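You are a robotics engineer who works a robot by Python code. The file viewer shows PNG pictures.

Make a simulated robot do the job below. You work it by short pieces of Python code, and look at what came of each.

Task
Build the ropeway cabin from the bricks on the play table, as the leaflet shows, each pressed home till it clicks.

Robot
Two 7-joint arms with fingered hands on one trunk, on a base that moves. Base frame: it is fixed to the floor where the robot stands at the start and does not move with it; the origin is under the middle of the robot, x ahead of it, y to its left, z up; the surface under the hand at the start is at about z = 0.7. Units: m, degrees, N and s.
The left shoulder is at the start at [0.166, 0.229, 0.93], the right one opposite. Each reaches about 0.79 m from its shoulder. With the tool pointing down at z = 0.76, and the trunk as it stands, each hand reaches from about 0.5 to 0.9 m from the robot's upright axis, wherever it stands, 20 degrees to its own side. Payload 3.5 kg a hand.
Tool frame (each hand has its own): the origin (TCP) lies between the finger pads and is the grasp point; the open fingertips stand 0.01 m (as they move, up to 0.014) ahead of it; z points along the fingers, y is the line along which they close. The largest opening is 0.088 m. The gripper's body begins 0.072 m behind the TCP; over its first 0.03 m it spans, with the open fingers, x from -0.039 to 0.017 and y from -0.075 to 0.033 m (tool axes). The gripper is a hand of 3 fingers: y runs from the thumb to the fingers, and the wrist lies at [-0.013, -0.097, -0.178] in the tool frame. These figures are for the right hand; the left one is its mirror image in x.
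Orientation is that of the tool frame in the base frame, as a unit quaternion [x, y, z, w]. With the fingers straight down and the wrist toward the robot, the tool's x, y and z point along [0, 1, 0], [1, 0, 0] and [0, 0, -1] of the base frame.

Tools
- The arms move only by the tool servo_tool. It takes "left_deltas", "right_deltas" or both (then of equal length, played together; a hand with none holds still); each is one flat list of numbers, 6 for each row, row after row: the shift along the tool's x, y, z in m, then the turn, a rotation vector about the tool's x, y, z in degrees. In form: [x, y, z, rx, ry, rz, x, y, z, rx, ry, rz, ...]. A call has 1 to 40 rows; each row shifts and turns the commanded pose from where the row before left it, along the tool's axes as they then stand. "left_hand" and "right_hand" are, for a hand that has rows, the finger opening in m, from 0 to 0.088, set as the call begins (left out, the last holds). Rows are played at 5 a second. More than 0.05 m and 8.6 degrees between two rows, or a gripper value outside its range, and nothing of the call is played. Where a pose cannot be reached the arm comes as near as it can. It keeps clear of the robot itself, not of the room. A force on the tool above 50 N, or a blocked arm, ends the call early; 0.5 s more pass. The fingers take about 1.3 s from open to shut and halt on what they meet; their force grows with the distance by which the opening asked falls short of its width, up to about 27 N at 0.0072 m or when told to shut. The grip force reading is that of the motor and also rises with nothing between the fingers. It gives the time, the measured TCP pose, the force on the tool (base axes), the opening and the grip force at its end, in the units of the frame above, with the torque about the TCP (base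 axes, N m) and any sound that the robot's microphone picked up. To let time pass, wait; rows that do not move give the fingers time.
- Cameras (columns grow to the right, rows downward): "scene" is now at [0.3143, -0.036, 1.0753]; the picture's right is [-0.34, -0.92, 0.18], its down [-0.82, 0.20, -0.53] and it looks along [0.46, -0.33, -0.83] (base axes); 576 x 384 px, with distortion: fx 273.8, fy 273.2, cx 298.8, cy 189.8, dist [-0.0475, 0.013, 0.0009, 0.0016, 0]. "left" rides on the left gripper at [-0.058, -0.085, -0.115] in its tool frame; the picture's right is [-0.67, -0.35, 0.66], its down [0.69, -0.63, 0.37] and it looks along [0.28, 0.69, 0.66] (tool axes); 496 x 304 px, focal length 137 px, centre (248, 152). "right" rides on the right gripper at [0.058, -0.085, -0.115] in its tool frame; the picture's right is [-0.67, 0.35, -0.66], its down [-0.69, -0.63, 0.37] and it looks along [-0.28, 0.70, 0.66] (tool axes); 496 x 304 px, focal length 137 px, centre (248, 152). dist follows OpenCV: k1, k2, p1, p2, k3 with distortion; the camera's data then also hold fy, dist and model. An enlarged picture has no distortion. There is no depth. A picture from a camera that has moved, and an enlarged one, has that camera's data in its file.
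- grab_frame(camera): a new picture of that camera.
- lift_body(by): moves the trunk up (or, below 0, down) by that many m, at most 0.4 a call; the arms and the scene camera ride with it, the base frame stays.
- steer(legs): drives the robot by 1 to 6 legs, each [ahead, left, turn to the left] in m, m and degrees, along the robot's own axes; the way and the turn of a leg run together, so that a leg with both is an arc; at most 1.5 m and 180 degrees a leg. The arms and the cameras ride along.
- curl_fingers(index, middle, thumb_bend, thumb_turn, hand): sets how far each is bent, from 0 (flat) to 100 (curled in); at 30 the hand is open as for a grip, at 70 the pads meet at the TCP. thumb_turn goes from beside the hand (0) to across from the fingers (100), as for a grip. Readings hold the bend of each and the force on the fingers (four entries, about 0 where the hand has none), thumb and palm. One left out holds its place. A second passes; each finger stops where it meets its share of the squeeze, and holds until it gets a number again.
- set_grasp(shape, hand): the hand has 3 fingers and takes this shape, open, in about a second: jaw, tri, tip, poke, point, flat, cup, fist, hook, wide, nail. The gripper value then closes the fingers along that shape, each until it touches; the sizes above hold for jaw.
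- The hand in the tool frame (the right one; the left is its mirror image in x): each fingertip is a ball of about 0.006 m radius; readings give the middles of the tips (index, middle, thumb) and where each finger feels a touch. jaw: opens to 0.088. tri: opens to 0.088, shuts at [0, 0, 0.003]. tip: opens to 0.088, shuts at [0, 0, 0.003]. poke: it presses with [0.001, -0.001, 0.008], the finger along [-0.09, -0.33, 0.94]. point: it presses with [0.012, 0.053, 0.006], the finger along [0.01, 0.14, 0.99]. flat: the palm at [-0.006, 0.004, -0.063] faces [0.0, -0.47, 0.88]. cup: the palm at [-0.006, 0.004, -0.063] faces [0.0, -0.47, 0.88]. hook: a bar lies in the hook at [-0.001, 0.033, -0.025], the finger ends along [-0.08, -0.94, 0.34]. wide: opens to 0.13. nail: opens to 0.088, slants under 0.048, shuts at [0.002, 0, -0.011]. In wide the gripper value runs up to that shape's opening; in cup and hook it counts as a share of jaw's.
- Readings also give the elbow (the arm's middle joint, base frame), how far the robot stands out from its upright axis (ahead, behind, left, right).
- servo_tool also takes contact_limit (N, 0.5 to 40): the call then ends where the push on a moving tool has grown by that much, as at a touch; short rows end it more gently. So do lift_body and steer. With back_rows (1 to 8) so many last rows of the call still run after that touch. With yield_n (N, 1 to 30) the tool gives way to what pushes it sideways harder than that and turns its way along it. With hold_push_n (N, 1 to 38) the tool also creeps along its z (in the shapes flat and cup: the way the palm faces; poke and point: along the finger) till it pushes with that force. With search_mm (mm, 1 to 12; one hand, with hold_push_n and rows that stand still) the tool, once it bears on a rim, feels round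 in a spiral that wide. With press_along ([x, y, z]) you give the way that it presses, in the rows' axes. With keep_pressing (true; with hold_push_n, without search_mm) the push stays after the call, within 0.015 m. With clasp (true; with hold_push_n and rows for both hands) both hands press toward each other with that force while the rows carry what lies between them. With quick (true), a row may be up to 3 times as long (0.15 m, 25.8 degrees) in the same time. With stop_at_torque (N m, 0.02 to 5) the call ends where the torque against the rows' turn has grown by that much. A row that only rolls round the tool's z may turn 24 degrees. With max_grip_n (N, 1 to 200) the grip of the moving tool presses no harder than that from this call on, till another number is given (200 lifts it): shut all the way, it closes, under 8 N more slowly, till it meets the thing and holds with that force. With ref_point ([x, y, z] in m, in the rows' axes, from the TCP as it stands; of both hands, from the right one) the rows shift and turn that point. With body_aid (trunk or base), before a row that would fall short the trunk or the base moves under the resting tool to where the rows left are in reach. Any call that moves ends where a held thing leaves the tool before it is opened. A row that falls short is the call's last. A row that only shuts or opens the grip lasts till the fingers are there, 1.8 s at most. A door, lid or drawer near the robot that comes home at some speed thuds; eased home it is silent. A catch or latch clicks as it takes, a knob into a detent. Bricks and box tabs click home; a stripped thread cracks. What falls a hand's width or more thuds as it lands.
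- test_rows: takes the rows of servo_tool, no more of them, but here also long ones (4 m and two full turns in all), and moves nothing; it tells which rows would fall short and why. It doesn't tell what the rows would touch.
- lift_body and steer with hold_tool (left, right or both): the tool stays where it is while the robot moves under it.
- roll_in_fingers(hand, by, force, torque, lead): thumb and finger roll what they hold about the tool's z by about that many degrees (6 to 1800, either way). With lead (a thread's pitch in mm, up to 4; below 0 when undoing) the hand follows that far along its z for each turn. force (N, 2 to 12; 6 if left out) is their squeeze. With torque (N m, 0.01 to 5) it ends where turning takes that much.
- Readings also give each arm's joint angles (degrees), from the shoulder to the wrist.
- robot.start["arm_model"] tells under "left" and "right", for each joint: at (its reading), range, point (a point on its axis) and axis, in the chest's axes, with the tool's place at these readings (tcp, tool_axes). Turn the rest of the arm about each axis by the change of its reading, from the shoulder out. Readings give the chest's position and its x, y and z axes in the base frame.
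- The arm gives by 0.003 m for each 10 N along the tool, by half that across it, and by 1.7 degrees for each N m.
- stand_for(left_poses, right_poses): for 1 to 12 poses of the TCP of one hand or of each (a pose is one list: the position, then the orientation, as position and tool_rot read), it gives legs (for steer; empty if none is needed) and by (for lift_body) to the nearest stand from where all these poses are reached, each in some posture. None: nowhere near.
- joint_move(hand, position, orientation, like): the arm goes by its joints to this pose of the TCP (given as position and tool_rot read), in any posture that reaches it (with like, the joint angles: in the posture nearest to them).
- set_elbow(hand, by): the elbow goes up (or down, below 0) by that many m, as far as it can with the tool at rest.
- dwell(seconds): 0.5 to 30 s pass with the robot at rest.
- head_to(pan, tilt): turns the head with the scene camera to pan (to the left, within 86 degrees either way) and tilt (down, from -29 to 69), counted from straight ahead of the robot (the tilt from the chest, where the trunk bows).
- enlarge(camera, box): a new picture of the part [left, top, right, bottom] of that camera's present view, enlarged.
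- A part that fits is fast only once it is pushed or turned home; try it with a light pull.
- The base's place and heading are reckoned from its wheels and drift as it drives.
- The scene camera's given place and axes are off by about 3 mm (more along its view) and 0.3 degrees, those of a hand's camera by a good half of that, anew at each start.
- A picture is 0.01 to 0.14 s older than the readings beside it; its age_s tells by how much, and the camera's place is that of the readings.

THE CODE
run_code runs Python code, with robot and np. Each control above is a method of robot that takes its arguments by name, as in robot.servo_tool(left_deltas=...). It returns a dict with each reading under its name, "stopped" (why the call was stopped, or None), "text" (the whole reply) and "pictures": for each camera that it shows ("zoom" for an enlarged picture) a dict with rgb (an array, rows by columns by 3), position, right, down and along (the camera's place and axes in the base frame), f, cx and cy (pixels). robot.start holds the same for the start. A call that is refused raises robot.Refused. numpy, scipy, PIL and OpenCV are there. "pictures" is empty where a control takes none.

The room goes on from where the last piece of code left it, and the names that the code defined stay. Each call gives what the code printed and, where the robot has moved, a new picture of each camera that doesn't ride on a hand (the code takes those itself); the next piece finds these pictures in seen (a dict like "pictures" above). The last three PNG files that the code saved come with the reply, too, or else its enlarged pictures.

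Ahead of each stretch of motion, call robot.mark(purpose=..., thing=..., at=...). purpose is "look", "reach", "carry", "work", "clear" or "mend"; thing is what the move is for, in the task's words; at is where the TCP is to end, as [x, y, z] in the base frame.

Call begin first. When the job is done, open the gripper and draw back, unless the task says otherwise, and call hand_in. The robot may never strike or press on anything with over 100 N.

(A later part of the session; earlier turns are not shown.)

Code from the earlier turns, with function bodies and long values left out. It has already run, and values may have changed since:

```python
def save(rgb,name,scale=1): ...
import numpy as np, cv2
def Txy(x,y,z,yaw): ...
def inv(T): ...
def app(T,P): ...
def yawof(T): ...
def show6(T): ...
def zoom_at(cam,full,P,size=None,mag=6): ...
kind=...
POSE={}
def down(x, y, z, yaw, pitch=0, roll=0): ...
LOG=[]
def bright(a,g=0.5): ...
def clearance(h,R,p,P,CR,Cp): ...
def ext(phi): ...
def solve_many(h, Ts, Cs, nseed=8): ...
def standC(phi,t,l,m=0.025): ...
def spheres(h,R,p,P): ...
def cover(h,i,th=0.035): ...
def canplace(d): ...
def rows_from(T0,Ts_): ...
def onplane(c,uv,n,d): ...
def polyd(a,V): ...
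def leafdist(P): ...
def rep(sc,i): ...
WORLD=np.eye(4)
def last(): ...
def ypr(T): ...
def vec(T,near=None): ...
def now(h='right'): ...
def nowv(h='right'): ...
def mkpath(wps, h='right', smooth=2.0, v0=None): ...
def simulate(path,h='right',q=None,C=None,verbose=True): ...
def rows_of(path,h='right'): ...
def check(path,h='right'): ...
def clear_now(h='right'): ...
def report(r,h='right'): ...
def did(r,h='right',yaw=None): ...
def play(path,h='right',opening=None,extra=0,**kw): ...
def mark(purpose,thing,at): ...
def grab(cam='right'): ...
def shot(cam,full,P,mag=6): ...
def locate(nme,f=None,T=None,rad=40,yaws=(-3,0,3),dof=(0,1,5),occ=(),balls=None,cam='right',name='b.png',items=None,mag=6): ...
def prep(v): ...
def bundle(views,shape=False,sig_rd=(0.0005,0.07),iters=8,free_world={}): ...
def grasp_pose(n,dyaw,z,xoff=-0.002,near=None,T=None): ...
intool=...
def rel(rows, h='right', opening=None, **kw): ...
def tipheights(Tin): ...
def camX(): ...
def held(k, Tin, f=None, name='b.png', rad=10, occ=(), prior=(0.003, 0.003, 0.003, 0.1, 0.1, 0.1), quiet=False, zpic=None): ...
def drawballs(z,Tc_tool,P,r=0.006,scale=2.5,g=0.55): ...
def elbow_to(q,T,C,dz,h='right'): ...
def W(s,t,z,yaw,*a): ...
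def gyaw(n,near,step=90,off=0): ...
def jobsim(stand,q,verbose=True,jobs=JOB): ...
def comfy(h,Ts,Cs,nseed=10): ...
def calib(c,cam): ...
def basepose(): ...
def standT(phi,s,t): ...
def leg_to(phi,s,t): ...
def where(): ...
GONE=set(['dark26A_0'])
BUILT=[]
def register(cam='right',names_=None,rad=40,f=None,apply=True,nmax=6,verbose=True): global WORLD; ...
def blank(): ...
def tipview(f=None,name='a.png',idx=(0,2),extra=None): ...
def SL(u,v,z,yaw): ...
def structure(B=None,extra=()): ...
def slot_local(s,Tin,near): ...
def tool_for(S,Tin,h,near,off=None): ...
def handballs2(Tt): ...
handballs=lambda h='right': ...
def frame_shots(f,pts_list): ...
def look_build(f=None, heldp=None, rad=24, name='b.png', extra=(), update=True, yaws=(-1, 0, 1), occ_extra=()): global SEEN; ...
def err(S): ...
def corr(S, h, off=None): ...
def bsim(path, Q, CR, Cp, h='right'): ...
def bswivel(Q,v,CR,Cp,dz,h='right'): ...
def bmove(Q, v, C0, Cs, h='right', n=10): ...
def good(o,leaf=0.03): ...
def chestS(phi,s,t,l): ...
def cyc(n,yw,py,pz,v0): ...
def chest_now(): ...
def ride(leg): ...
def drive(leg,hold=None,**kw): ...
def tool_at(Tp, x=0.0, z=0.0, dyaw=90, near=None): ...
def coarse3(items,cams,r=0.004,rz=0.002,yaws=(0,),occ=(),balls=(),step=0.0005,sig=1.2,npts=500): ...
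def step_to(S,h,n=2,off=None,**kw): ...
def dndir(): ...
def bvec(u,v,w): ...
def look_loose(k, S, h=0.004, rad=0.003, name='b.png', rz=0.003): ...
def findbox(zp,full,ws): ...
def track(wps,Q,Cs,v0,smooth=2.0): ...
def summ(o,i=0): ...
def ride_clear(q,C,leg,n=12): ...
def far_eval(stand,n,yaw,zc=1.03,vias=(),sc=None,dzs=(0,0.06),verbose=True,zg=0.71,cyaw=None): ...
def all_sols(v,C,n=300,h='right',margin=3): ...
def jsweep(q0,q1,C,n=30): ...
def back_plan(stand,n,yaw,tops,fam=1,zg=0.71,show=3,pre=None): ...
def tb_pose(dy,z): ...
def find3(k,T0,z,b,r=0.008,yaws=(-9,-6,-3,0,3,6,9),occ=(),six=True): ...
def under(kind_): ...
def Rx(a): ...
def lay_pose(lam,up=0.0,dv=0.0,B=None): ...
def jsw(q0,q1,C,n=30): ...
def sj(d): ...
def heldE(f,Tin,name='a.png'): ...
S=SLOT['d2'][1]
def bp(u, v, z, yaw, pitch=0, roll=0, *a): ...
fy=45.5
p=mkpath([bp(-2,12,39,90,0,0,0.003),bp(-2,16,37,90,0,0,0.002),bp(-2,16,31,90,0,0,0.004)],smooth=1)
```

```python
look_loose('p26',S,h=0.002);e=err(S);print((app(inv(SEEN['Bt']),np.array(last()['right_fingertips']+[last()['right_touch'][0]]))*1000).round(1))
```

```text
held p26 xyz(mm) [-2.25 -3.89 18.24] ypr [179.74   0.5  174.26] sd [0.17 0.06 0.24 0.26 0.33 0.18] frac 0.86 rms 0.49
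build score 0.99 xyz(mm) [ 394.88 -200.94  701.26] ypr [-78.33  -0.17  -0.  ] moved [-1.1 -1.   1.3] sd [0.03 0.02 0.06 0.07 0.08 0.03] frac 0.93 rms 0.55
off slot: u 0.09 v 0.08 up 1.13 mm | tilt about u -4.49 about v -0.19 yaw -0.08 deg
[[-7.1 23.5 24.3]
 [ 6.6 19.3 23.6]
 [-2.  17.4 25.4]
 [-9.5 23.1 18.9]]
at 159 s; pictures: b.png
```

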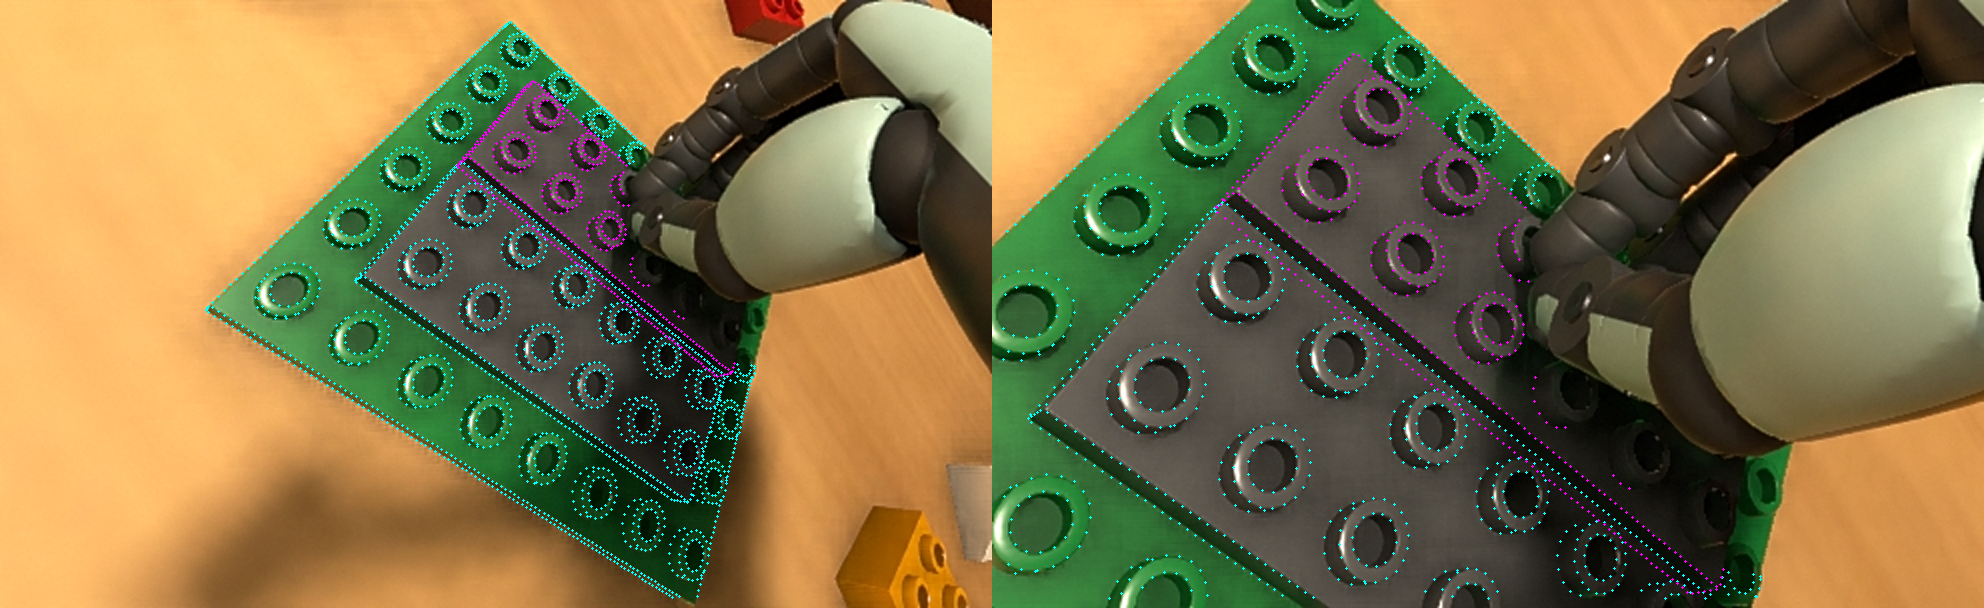

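```python
r=rel([(0,0,-5),(0,0,-5),(0,0,-5),(0,-1,-1.5),(0,0,0)])
look_loose('p26',S,h=0.002);e=err(S);tp=(app(inv(SEEN['Bt']),np.array(last()['right_fingertips']))*1000);print(tp.round(1))
```

```text
t=160.5 stop=None | tcp [ 410.6 -194.4  729.2] ypr [11.37 -0.16 -0.02] | F [0.6, 0.4, 0.7] M [0.04, -0.01, -0.01] | open 0.0004 grip 9.5 ff [0.0, 0.1, 0.0, 0.1, 0.1, 0.1]
   q [10.0, 43.1, -13.5, 122.2, 42.3, -92.5, 75.0] elbow [0.1525, -0.4611, 0.8619] clear [0.067, 0.075, 0.186] chest [-0.0936, -0.0884, 1.0989] tips [[0.0051, 0.0053, 0.0022], [-0.0087, -0.0003, 0.0022], [0.0006, -0.0021, 0.0014]]
   * right joints allow a turn about the tool's z of : [100.0, -290.0]
held p26 xyz(mm) [-2.26 -0.95 22.29] ypr [1.7963e+02 1.5000e-01 1.7518e+02] sd [0.17 0.06 0.25 0.27 0.34 0.18] frac 0.84 rms 0.5
build score 1.03 xyz(mm) [ 396.02 -200.    700.01] ypr [-7.831e+01 -6.000e-02 -2.000e-02] moved [1.1 0.9 0. ] sd [0.03 0.02 0.07 0.07 0.08 0.03] frac 0.93 rms 0.55
off slot: u 0.07 v 0.04 up 1.17 mm | tilt about u -4.47 about v -0.16 yaw -0.05 deg
[[-7.2 22.2 27.7]
 [ 6.5 16.5 27.7]
 [-2.8 14.8 28.5]]
at 161 s; pictures: scene, b.png
```

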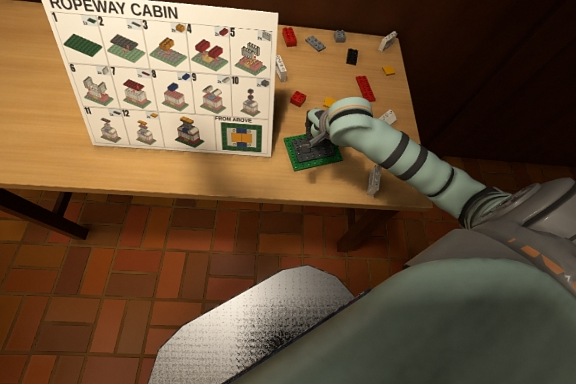

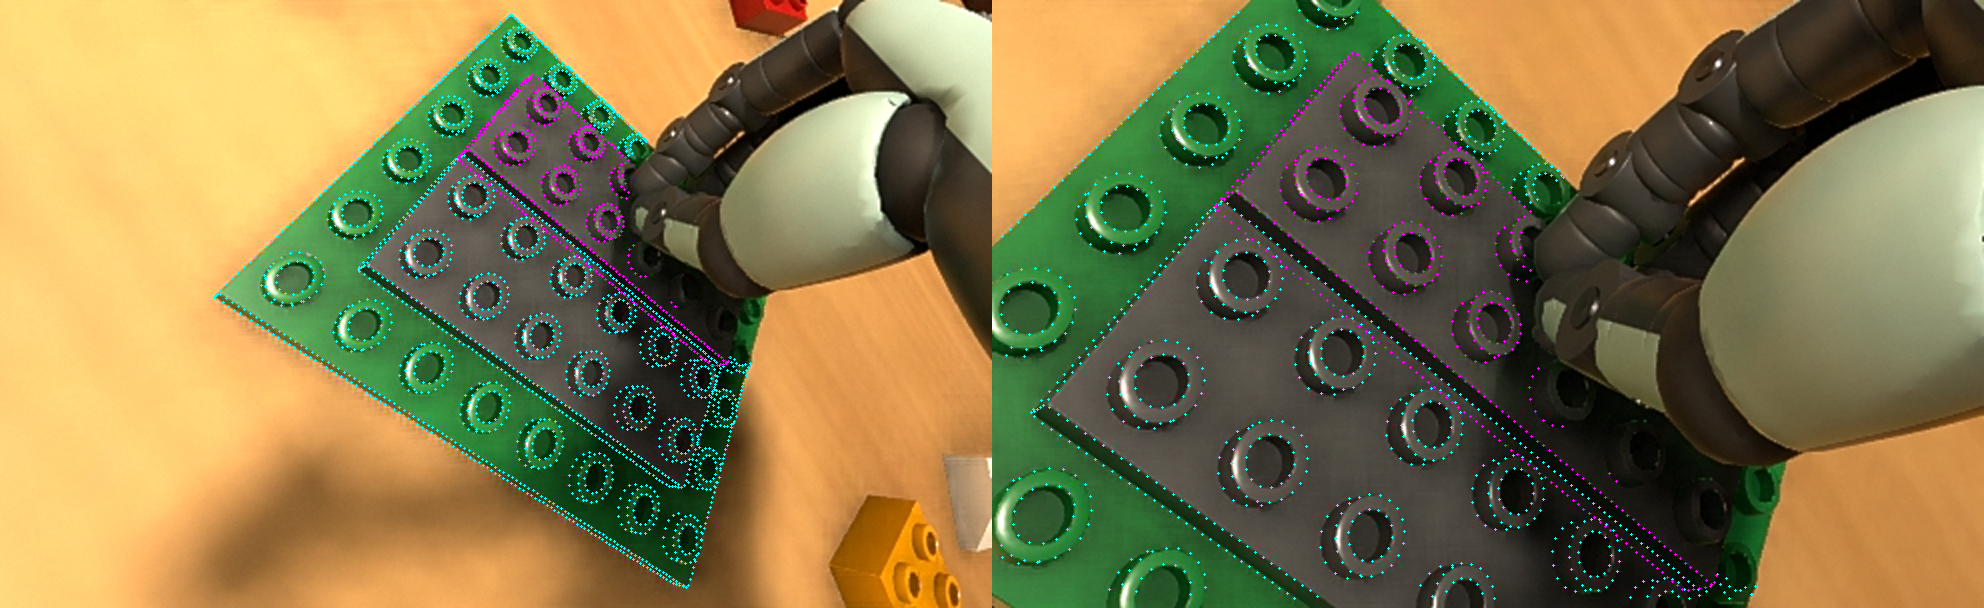

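```python
r=rel([tuple(bvec(0.3,-3.5,0.3)),tuple(bvec(0.3,-3.2,0))]+[(0,0,1.0)]*7,contact_limit=5)
r=rel([(0,0,0)]*6,hold_push_n=30)
look_loose('p26',S,h=0.001);e=err(S)
```

```text
t=162.6 stop=stopped in row 8 (right hand): the force on the tool changed by as much as was asked; the commanded pose now lies on the row's line, as far along as the tool got | tcp [ 405.3 -196.9  727.3] ypr [11.37 -0.15 -0.18] | F [0.9, -0.2, 0.3] M [0.0, -0.01, 0.02] | open 0.0005 grip 10.3 ff [0.0, 0.0, 0.1, 0.0, 0.1, 0.1]
   q [8.5, 43.1, -13.5, 123.3, 41.6, -92.3, 75.2] elbow [0.1459, -0.4602, 0.8667] clear [0.069, 0.073, 0.185] chest [-0.0934, -0.0884, 1.0989] tips [[0.0051, 0.0053, 0.0022], [-0.0087, -0.0003, 0.0022], [0.0006, -0.0021, 0.0014]]
   * right joints allow a turn about the tool's z of : [90.0, -290.0]
   * stopped in row 8 (right hand) : the force on the tool changed by as much as was asked; the commanded pose now lies on the row's line, as far along as the tool got
t=164.1 stop=None | tcp [ 405.1 -196.8  722.3] ypr [11.3  -0.72 -0.15] | F [3.1, -2.7, 30.2] M [-0.04, 0.06, -0.01] | open 0.0018 grip 4.6 ff [12.2, 17.4, 0.0, 0.1, 13.4, 0.1]
   q [8.6, 42.6, -14.2, 121.8, 39.7, -90.2, 74.4] elbow [0.1488, -0.461, 0.8644] clear [0.069, 0.068, 0.184] chest [-0.0968, -0.0882, 1.0988] tips [[0.0047, 0.004, 0.0023], [-0.0088, -0.0039, -0.0004], [-0.0003, -0.0027, 0.0007]]
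   * left_mean force : [0.09, 0.07, 0.05]
   * right_mean force : [2.86, -1.51, 20.54]
   * right_touch : [[0.0061, 0.0037, 0.0051], [-0.007, -0.005, 0.0042], [0.0001, -0.0027, 0.0032]]
   * right joints allow a turn about the tool's z of : [90.0, -290.0]
held p26 xyz(mm) [-1.94  5.8  16.28] ypr [ 179.87    0.71 -179.32] sd [0.36 0.08 0.49 0.49 0.43 0.3 ] frac 0.88 rms 0.6
build score 0.98 xyz(mm) [ 395.39 -201.66  701.66] ypr [-7.825e+01 -1.200e-01  5.000e-02] moved [-0.6 -1.7  1.7] sd [0.03 0.02 0.06 0.07 0.08 0.03] frac 0.93 rms 0.55
off slot: u 0.37 v 0.71 up -0.22 mm | tilt about u 1.49 about v -0.84 yaw -0.32 deg
at 164 s; pictures: scene, b.png
```

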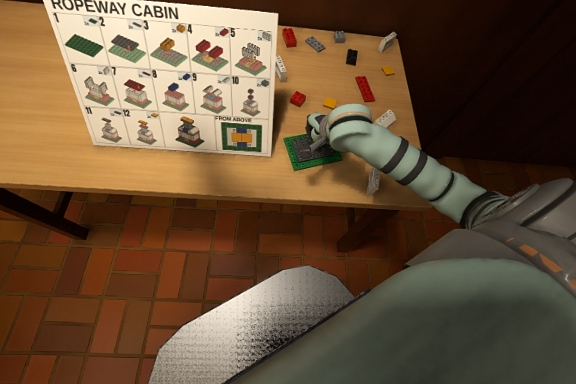

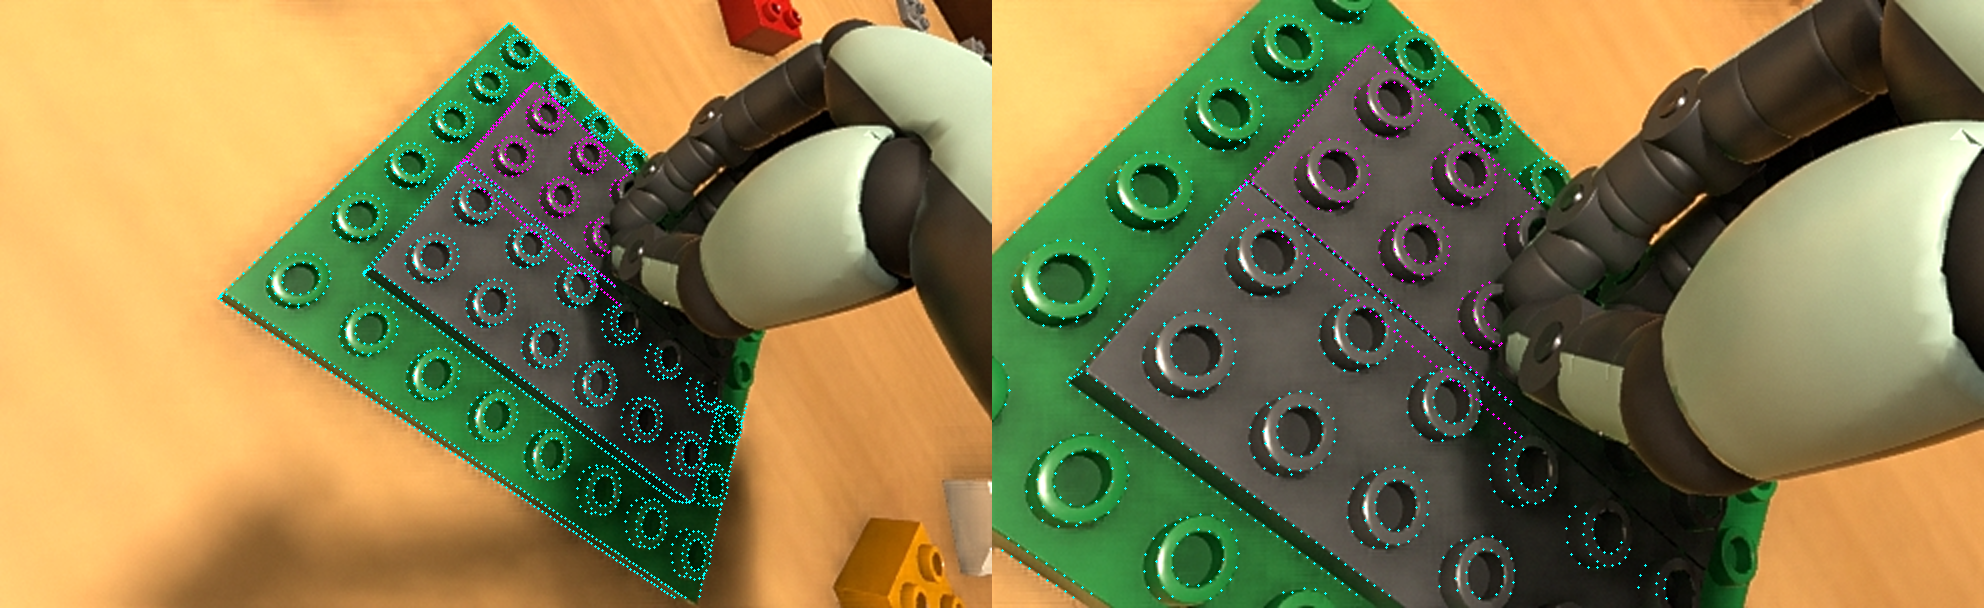

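```python
for i,r in enumerate(LOG):
    if 'click' in r['text'] or 'heard' in r['text']: print(i,r['time_s'],[l for l in r['text'].split('\n') if 'click' in l or 'heard' in l])
f=grab();z=shot('right',f,app(SEEN['B'],[(-0.05,-0.005,0.006),(-0.05,0.035,0.006),(-0.02,0.035,0.013),(-0.02,-0.005,0.013)]));save(bright(z['rgb'],0.6),'a.png',3)
fs_=grab('scene');zs=zoom_at('scene',fs_,app(WORLD@SEEN['B'],[(-0.066,-0.05,0),(0.066,0.05,0),(-0.066,0.05,0),(0.066,-0.05,0)]));save(bright(zs['rgb'],0.6),'b.png',2)
```

```text
41 71.3 ['heard: click']
at 164 s; pictures: a.png, b.png
```

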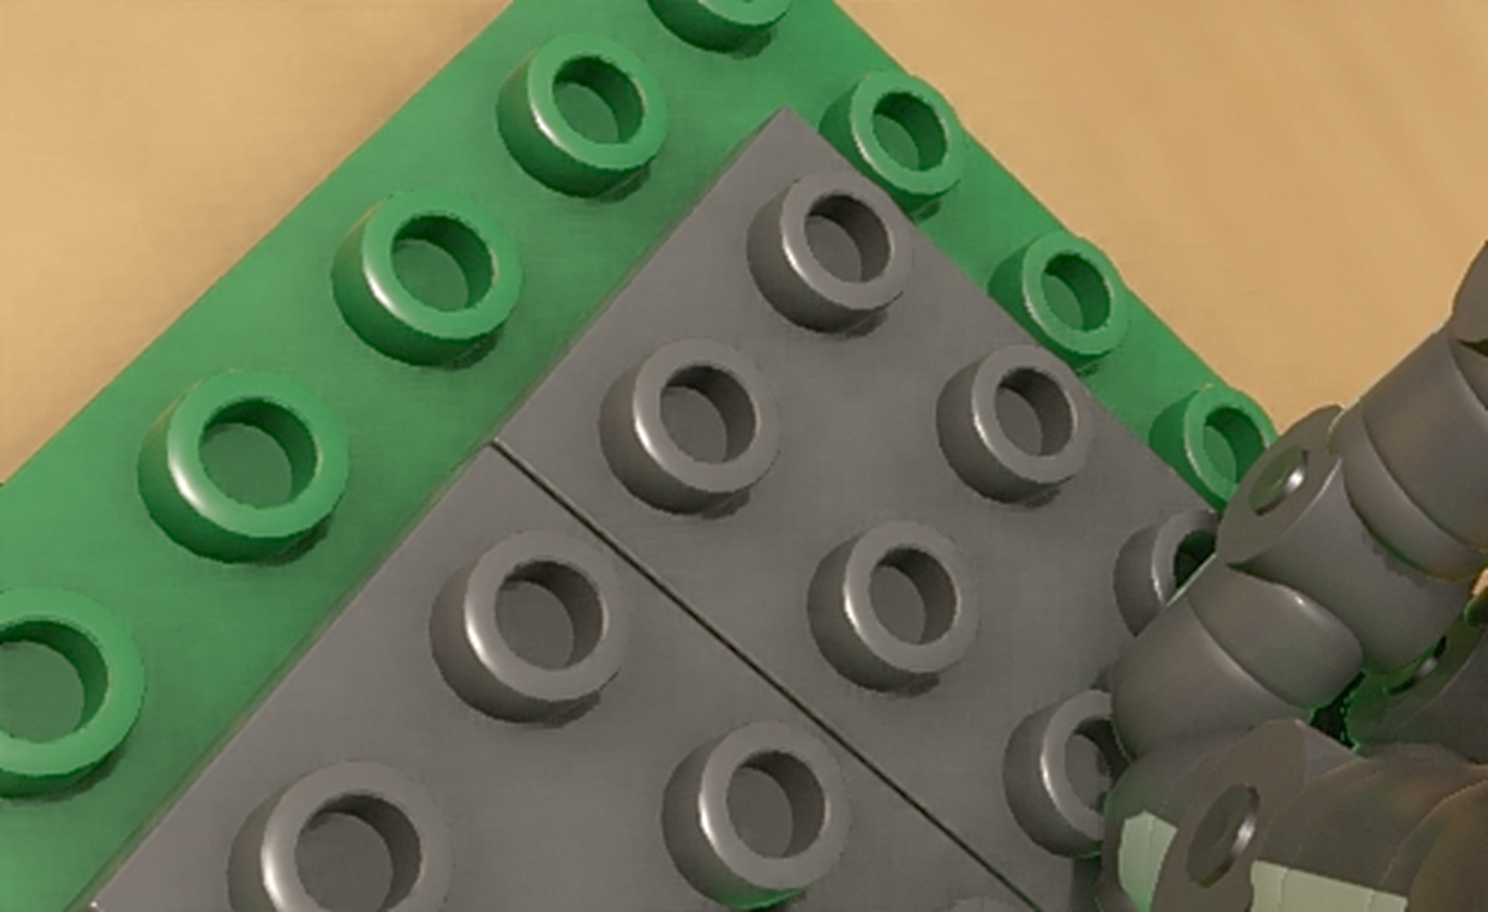

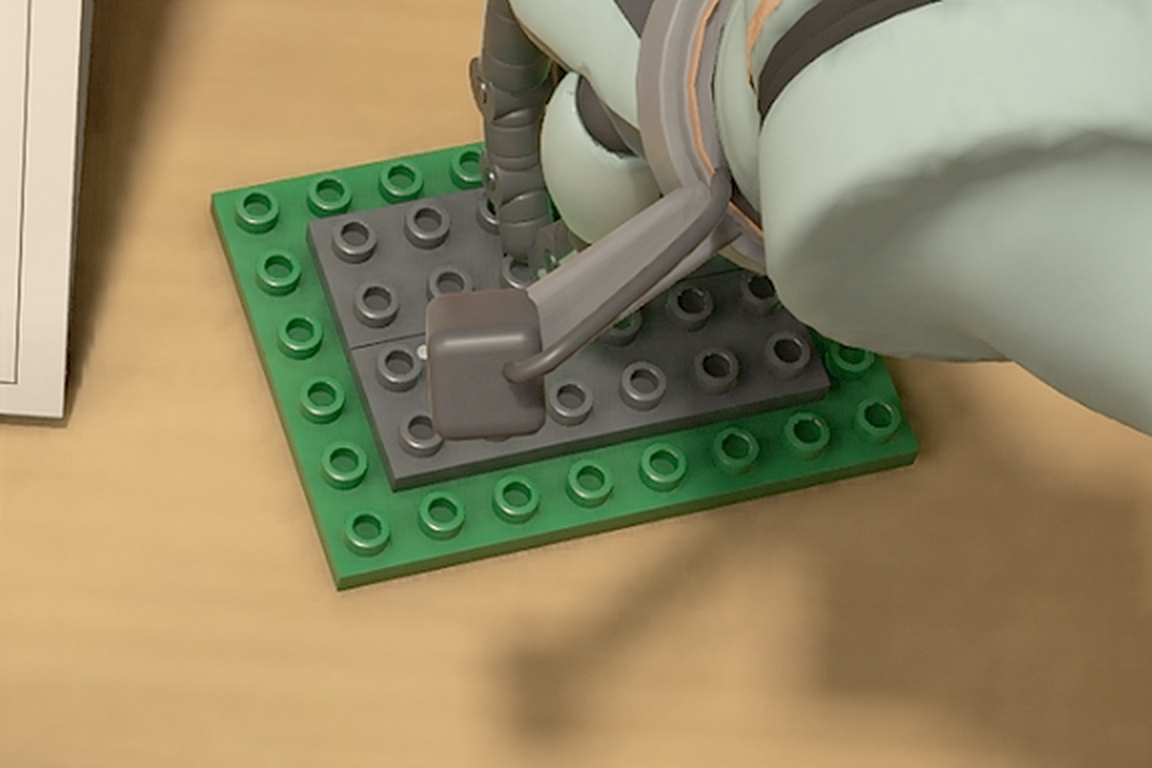

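```python
r=rel([(0,0,-5),(0,0,-5),(0,0,-4),tuple(bvec(0,3,0.5)),tuple(bvec(0,2.5,0)),(0,0,1),(0,0,1.5),(0,0,1.5)])
r=rel([(0,0,0)]*8,hold_push_n=36)
look_loose('p26',S,h=0.001);e=err(S);print((app(inv(SEEN['Bt']),np.array([t for t in last()['right_touch'] if t]))*1000).round(1))
```

```text
t=165.6 stop=stopped in row 6 (right hand): the held thing left the tool; the commanded pose is now the measured one | tcp [ 405.4 -197.1  726.8] ypr [11.3  -0.07 -0.09] | F [0.0, -0.3, -0.6] M [0.0, 0.01, 0.02] | open 0.0007 grip 9.6 ff [0.1, 0.1, 0.1, 0.0, 0.0, 0.1]
   q [8.6, 42.7, -13.5, 122.8, 41.2, -92.0, 74.7] elbow [0.1488, -0.461, 0.8644] clear [0.069, 0.073, 0.184] chest [-0.0917, -0.0884, 1.0981] tips [[0.0051, 0.0056, 0.0011], [-0.0087, 0.0005, 0.0009], [0.0005, -0.0024, 0.0011]]
   * right joints allow a turn about the tool's z of : [90.0, -290.0]
   * stopped in row 6 (right hand) : the held thing left the tool; the commanded pose is now the measured one
t=167.4 stop=None | tcp [ 405.6 -195.8  723.9] ypr [11.3  -0.7  -0.31] | F [-3.5, -2.5, 37.8] M [-0.26, 0.06, -0.03] | open 0.0011 grip 4.7 ff [0.0, 13.5, 0.1, 0.0, 36.2, 0.0]
   q [8.8, 42.4, -14.0, 121.8, 39.9, -90.7, 74.1] elbow [0.1458, -0.4587, 0.8627] clear [0.068, 0.07, 0.183] chest [-0.0987, -0.0885, 1.0982] tips [[0.0054, 0.0059, 0.0031], [-0.0082, -0.0018, 0.0014], [0.0003, -0.001, -0.0005]]
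   * left_mean force : [0.09, 0.0, 0.17]
   * right_mean force : [-2.44, -2.69, 28.91]
   * right_touch : [None, [-0.0066, -0.0029, 0.0041], [-0.0047, -0.0009, 0.0045]]
   * right joints allow a turn about the tool's z of : [90.0, -290.0]
held p26 xyz(mm) [-1.94  6.65 18.01] ypr [ 179.87    0.57 -179.45] sd [0.34 0.08 0.48 0.51 0.43 0.3 ] frac 0.88 rms 0.61
build score 1.00 xyz(mm) [ 396.03 -199.05  700.64] ypr [-78.26  -0.12   0.14] moved [0.6 2.6 0.6] sd [0.03 0.02 0.07 0.08 0.09 0.04] frac 0.94 rms 0.56
off slot: u 0.35 v 0.60 up 0.00 mm | tilt about u 1.43 about v -0.87 yaw -0.28 deg
[[ 4.9  6.8 20.2]
 [ 3.   8.8 19.8]]
at 167 s; pictures: scene, b.png
```

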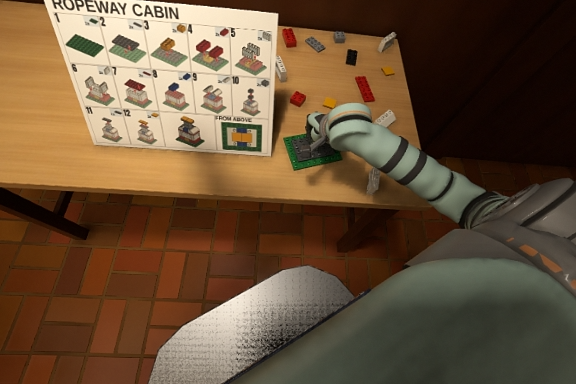

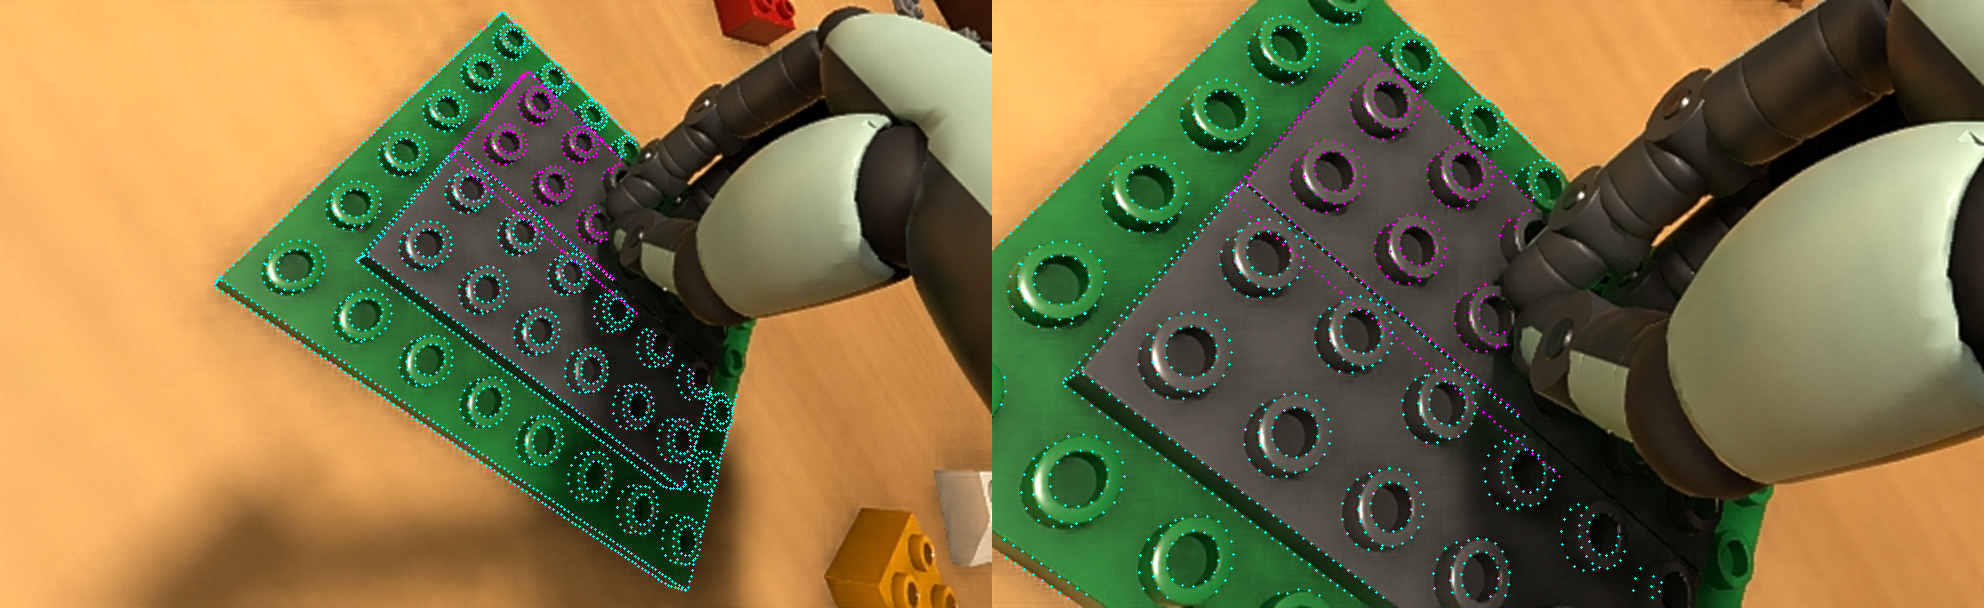

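```python
r=rel([(0,0,-6),(0,0,-6),(0,0,-5),tuple(bvec(0,2,1)),tuple(bvec(0,4,0))],opening=0.0035)
look_loose('p26',S,h=0.001);e=err(S);tp=(app(inv(SEEN['Bt']),np.array(last()['right_fingertips']))*1000);print(tp.round(1))
print([ (r['time_s'],l) for r in LOG for l in r['text'].split('\n') if 'heard' in l])
```

```text
t=169.3 stop=None | tcp [ 411.8 -194.4  726.8] ypr [11.46 -0.31 -0.19] | F [0.3, -0.5, 1.9] M [0.01, 0.01, 0.01] | open 0.0017 grip 0.0 ff [0.7, 1.0, 0.0, 0.0, 0.0, 0.0]
   q [9.7, 42.3, -13.4, 121.8, 41.4, -92.1, 74.2] elbow [0.1486, -0.4576, 0.8616] clear [0.067, 0.073, 0.183] chest [-0.0928, -0.0883, 1.0985] tips [[0.0049, 0.0069, 0.0035], [-0.0089, 0.007, 0.0037], [-0.0003, -0.0083, 0.003]]
   * right_touch : [[0.0069, 0.0078, 0.0092], [-0.0088, 0.0094, 0.0091], None]
   * right joints allow a turn about the tool's z of : [100.0, -290.0]
held p26 xyz(mm) [-1.81  4.55 20.75] ypr [-179.44    0.83 -179.02] sd [0.28 0.07 0.4  0.43 0.4  0.24] frac 0.87 rms 0.56
build score 0.94 xyz(mm) [ 399.7  -199.48  700.56] ypr [-7.881e+01 -6.000e-02  1.000e-02] moved [ 3.7 -0.4  0.6] sd [0.03 0.02 0.07 0.08 0.08 0.03] frac 0.94 rms 0.57
off slot: u 0.38 v 0.56 up -0.05 mm | tilt about u 1.38 about v -0.96 yaw -0.42 deg
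[[-6.4 18.8 23.6]
 [ 7.4 18.9 23.4]
 [-1.1  3.6 24. ]]
[(71.3, 'heard: click')]
at 169 s; pictures: scene, b.png
```

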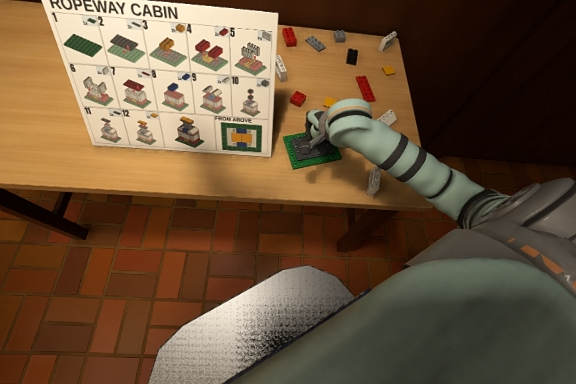

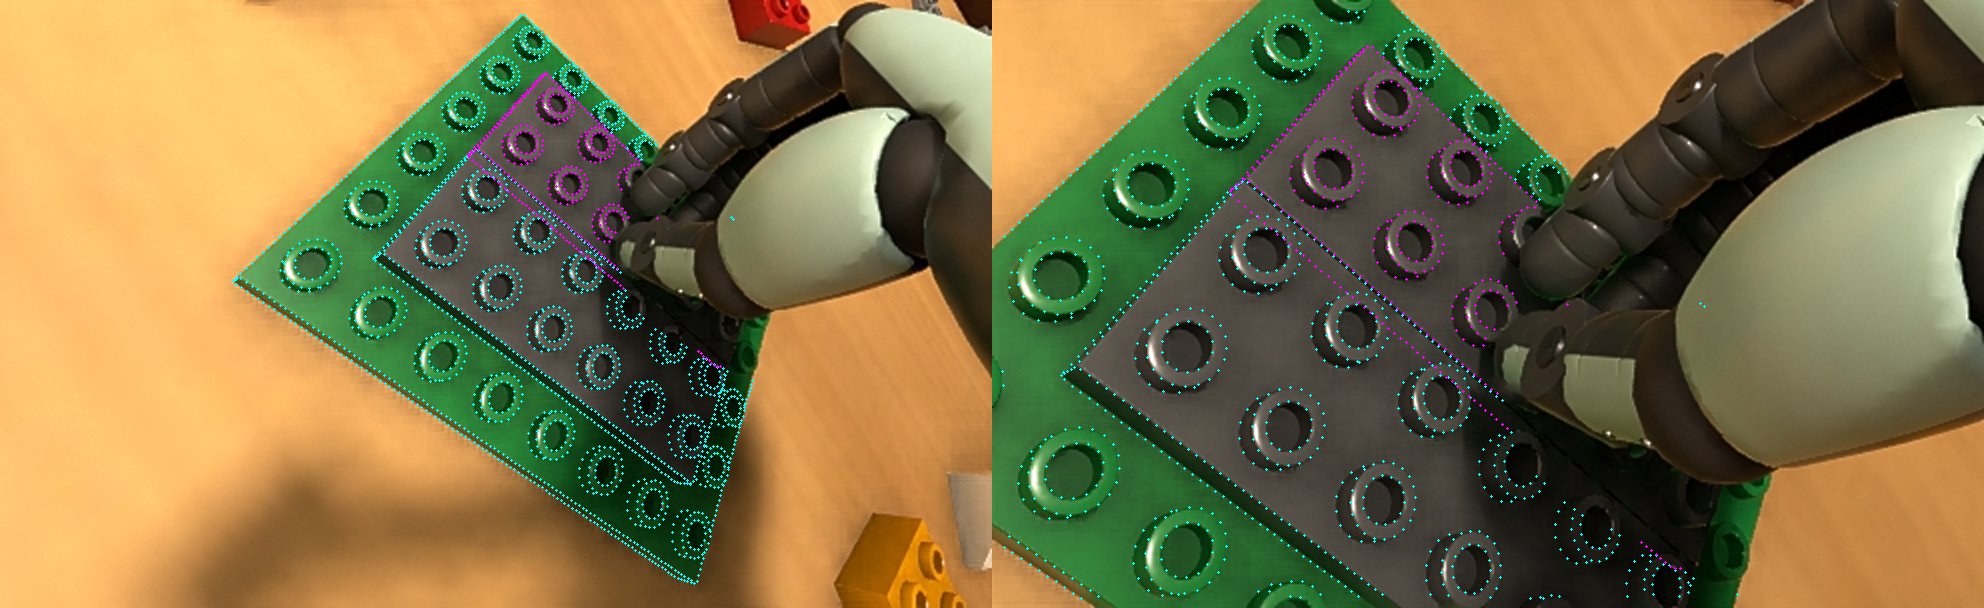

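```python
r=rel([(0,0,0)]*8,hold_push_n=34)
look_loose('p26',S,h=0.001);e=err(S);print((app(inv(SEEN['Bt']),np.array([t for t in last()['right_touch'] if t]))*1000).round(1))
```

```text
t=171.4 stop=None | tcp [ 410.7 -194.9  721.6] ypr [11.46 -0.86 -0.33] | F [-3.1, -2.9, 33.0] M [-0.09, 0.12, -0.05] | open 0.0058 grip 5.5 ff [5.5, 17.7, 0.0, 0.0, 22.9, 0.1]
   q [9.7, 41.9, -14.0, 120.5, 39.7, -90.3, 73.4] elbow [0.1488, -0.453, 0.8592] clear [0.067, 0.068, 0.182] chest [-0.0972, -0.0881, 1.0982] tips [[0.0049, 0.0043, 0.0017], [-0.0088, 0.0039, 0.0002], [0.0001, -0.0085, 0.0026]]
   * left_mean force : [-0.05, 0.04, 0.12]
   * right_mean force : [-3.28, -3.31, 26.78]
   * right_touch : [[0.0053, 0.0032, 0.0045], [-0.0088, 0.0055, 0.0052], [-0.0004, -0.0101, 0.0078]]
   * right joints allow a turn about the tool's z of : [100.0, -290.0]
   * heard : click
held p26 xyz(mm) [-2.39  4.81 16.24] ypr [-179.5     0.36  179.11] sd [0.35 0.07 0.47 0.49 0.42 0.29] frac 0.89 rms 0.6
build score 1.02 xyz(mm) [ 400.99 -199.26  700.44] ypr [-7.879e+01 -5.000e-02  1.000e-02] moved [1.3 0.2 0.4] sd [0.04 0.02 0.07 0.07 0.08 0.03] frac 0.93 rms 0.56
off slot: u 0.26 v 0.52 up -0.28 mm | tilt about u 0.08 about v -0.72 yaw -0.32 deg
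[[-7.5 14.7 17.8]
 [ 6.6 17.  17.2]
 [-1.7  1.5 14.3]]
at 171 s; pictures: scene, b.png
```

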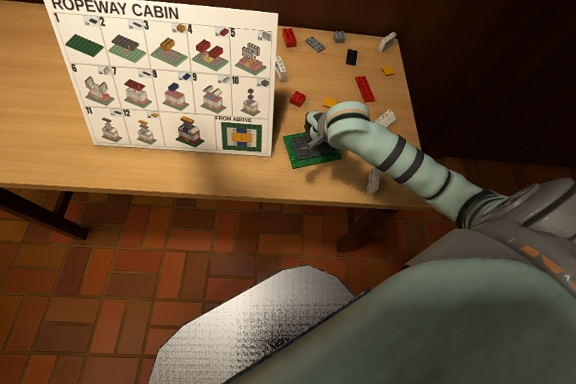

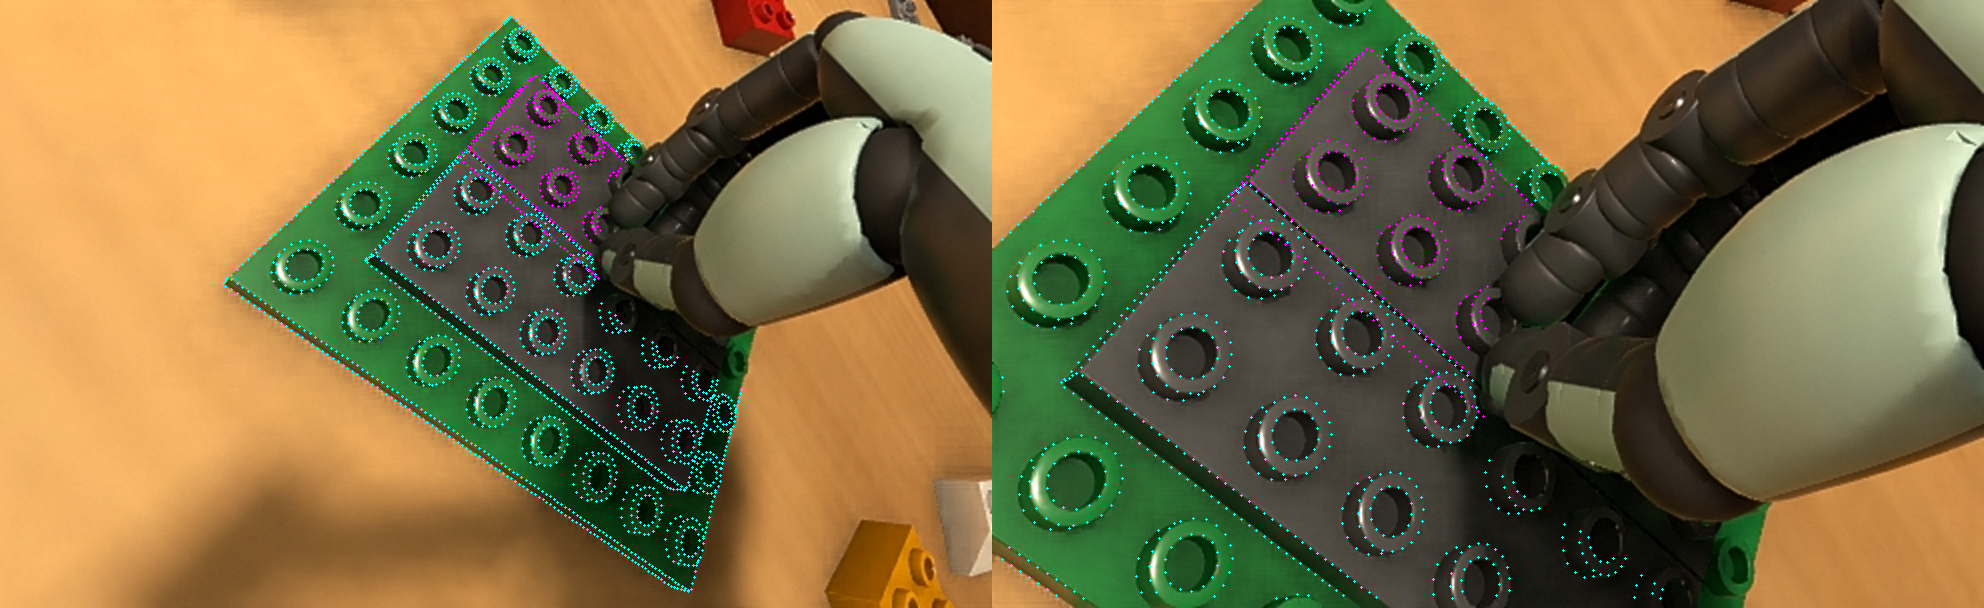

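```python
BUILT.append('d2');GONE.add('dark26B')
f=grab();T,z=locate('yelA',f,rad=30,name='a.png');POSE['yelA']=T
print(last()['trunk travel left (down, up)'])
def pickpose(n,near,along,zball,x=0.0,T=None):
    # jaw across the part (along=False) or along it; ball centres zball over its bottom
    T=POSE[n] if T is None else T;y=yawof(T)+(0 if along else 90);st=90 if kind[n] in('b22','tile') else 180
    y+=st*np.round((near-y)/st);P=app(T,[x,0,zball+0.003])-down(0,0,0,y)[:3,:3]@[-0.001,-0.0007,0]
    return np.r_[P,y,0,0]
g=pickpose('yelA',70,False,0.015);print(g)
vn=nowv()
p=mkpath([vn+[0,0,0.034,0,0.8,0.3],tuple(g+[0,0.01,0.042,-4,0,0]),tuple(g+[0,0,0.02,0,0,0])+(0.025,),tuple(g)+(0.015,)],smooth=1.5);s=check(p)
```

```text
yelA score 0.95 xyz(mm) [ 408.73 -347.65  700.  ] ypr [69.46  0.    0.  ] shift [ 1.1 -2.7  0. ] frac 0.95 rms 0.73 
   6dof xyz(mm) [ 409.39 -349.09  699.15] ypr [69.44  0.19 -0.23] sd [0.19 0.4  0.26 0.25 0.24 0.24] 0.65
[-0.179, 0.276]
[ 0.4080355  -0.34664293  0.718      69.4604922   0.          0.        ]
sim: rows 12 ikerr 0.0001 leaf 0.067@0 table/wall 0.064 self 0.184 jointmargin 20(j4) q_end [ -7.  67.   1.  98. 112. -59. -38.] elbow [ 0.133 -0.555  0.973]
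test: every row is in reach
at 171 s; pictures: scene, a.png
```

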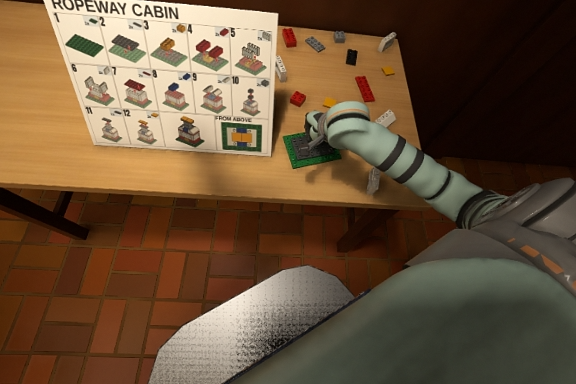

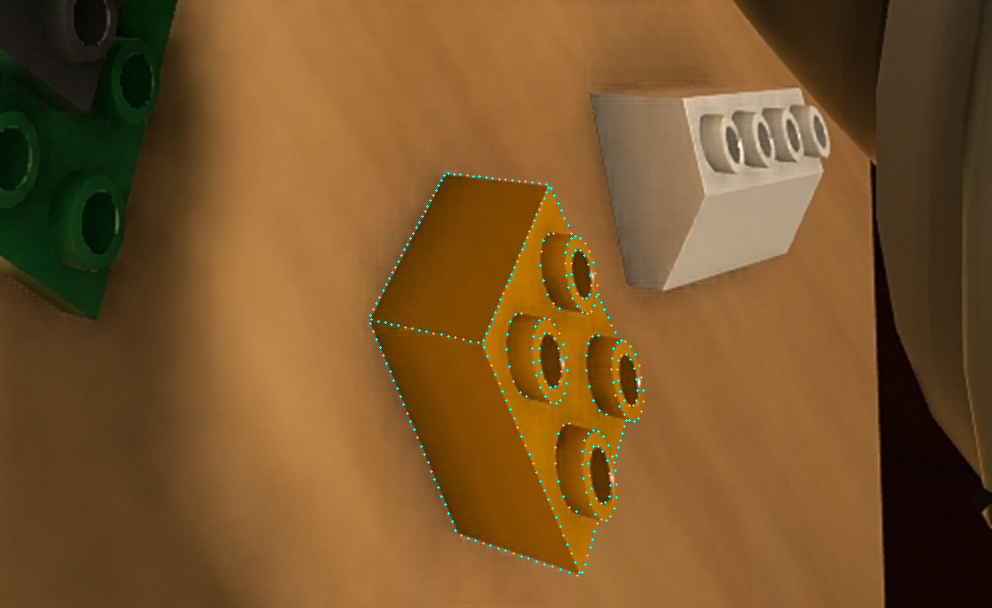

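```python
def relax(up=12,**kw):
    # take the push off and rise
    F=np.array(last()['right_ft_force']);d=max(0,F[2])*0.36+up
    return rel([(0,0,-d*0.5),(0,0,-d*0.5)],**kw)
mark('reach','yellow 2x2 brick',g)
r=relax(14,opening=0.006)
p=mkpath([nowv()+[0,-0.02,0.018,6,0,0],tuple(g+[0,0.01,0.042,-4,0,0]),tuple(g+[0,0,0.02,0,0,0])+(0.025,)],smooth=1.5);s=check(p)
if s['ok']:
    r=play(p,opening=0.046)
    f=grab();T,z=locate('yelA',f,rad=25,name='a.png');POSE['yelA']=T;Tin=intool(T,z);print(show6(Tin))
```

```text
t=172.3 stop=None | tcp [ 411.6 -195.3  735.4] ypr [11.3  -0.31 -0.19] | F [-0.3, -0.3, 0.3] M [-0.01, -0.03, 0.0] | open 0.0050 grip 0.0 ff [0.0, 0.0, 0.0, 0.1, 0.0, 0.1]
   q [9.9, 42.3, -12.5, 123.0, 42.9, -94.0, 74.5] elbow [0.15, -0.4529, 0.8628] clear [0.067, 0.081, 0.183] chest [-0.0923, -0.0876, 1.0995] tips [[0.0048, 0.0087, 0.0041], [-0.0095, 0.009, 0.0038], [0.0005, -0.0091, 0.003]]
   * right joints allow a turn about the tool's z of : [100.0, -290.0]
sim: rows 10 ikerr 0.0001 leaf 0.072@0 table/wall 0.084 self 0.191 jointmargin 19(j4) q_end [-10.  71.   3. 102. 114. -57. -37.] elbow [ 0.139 -0.564  0.996]
test: every row is in reach
t=175.4 stop=None | tcp [ 406.7 -346.   736.1] ypr [6.951e+01 4.000e-02 2.300e-01] | F [-0.8, 0.1, -0.2] M [0.01, -0.01, 0.0] | open 0.0448 grip 0.0 ff [0.0, 0.0, 0.0, 0.0, 0.1, 0.1]
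   q [-10.1, 70.2, 4.0, 101.8, 113.1, -58.2, -36.2] elbow [0.1334, -0.5616, 0.9947] clear [0.191, 0.082, 0.252] chest [-0.0914, -0.0883, 1.0988] tips [[0.005, 0.0295, 0.0034], [-0.0088, 0.029, 0.0033], [0.0001, -0.0293, 0.0034]]
   * right joints allow a turn about the tool's z of : [250.0, -210.0]
yelA score 0.95 xyz(mm) [ 408.25 -346.9   700.  ] ypr [69.59  0.    0.  ] shift [-0.5  0.7  0. ] frac 0.92 rms 0.66 
   6dof xyz(mm) [ 408.81 -346.63  699.11] ypr [69.53  0.27 -0.33] sd [0.19 0.16 0.34 0.28 0.21 0.16] 0.49
xyz(mm) [-1.51  1.22 36.96] ypr [ 8.9910e+01 -1.7000e-01  1.7991e+02]
at 175 s; pictures: scene, a.png
```

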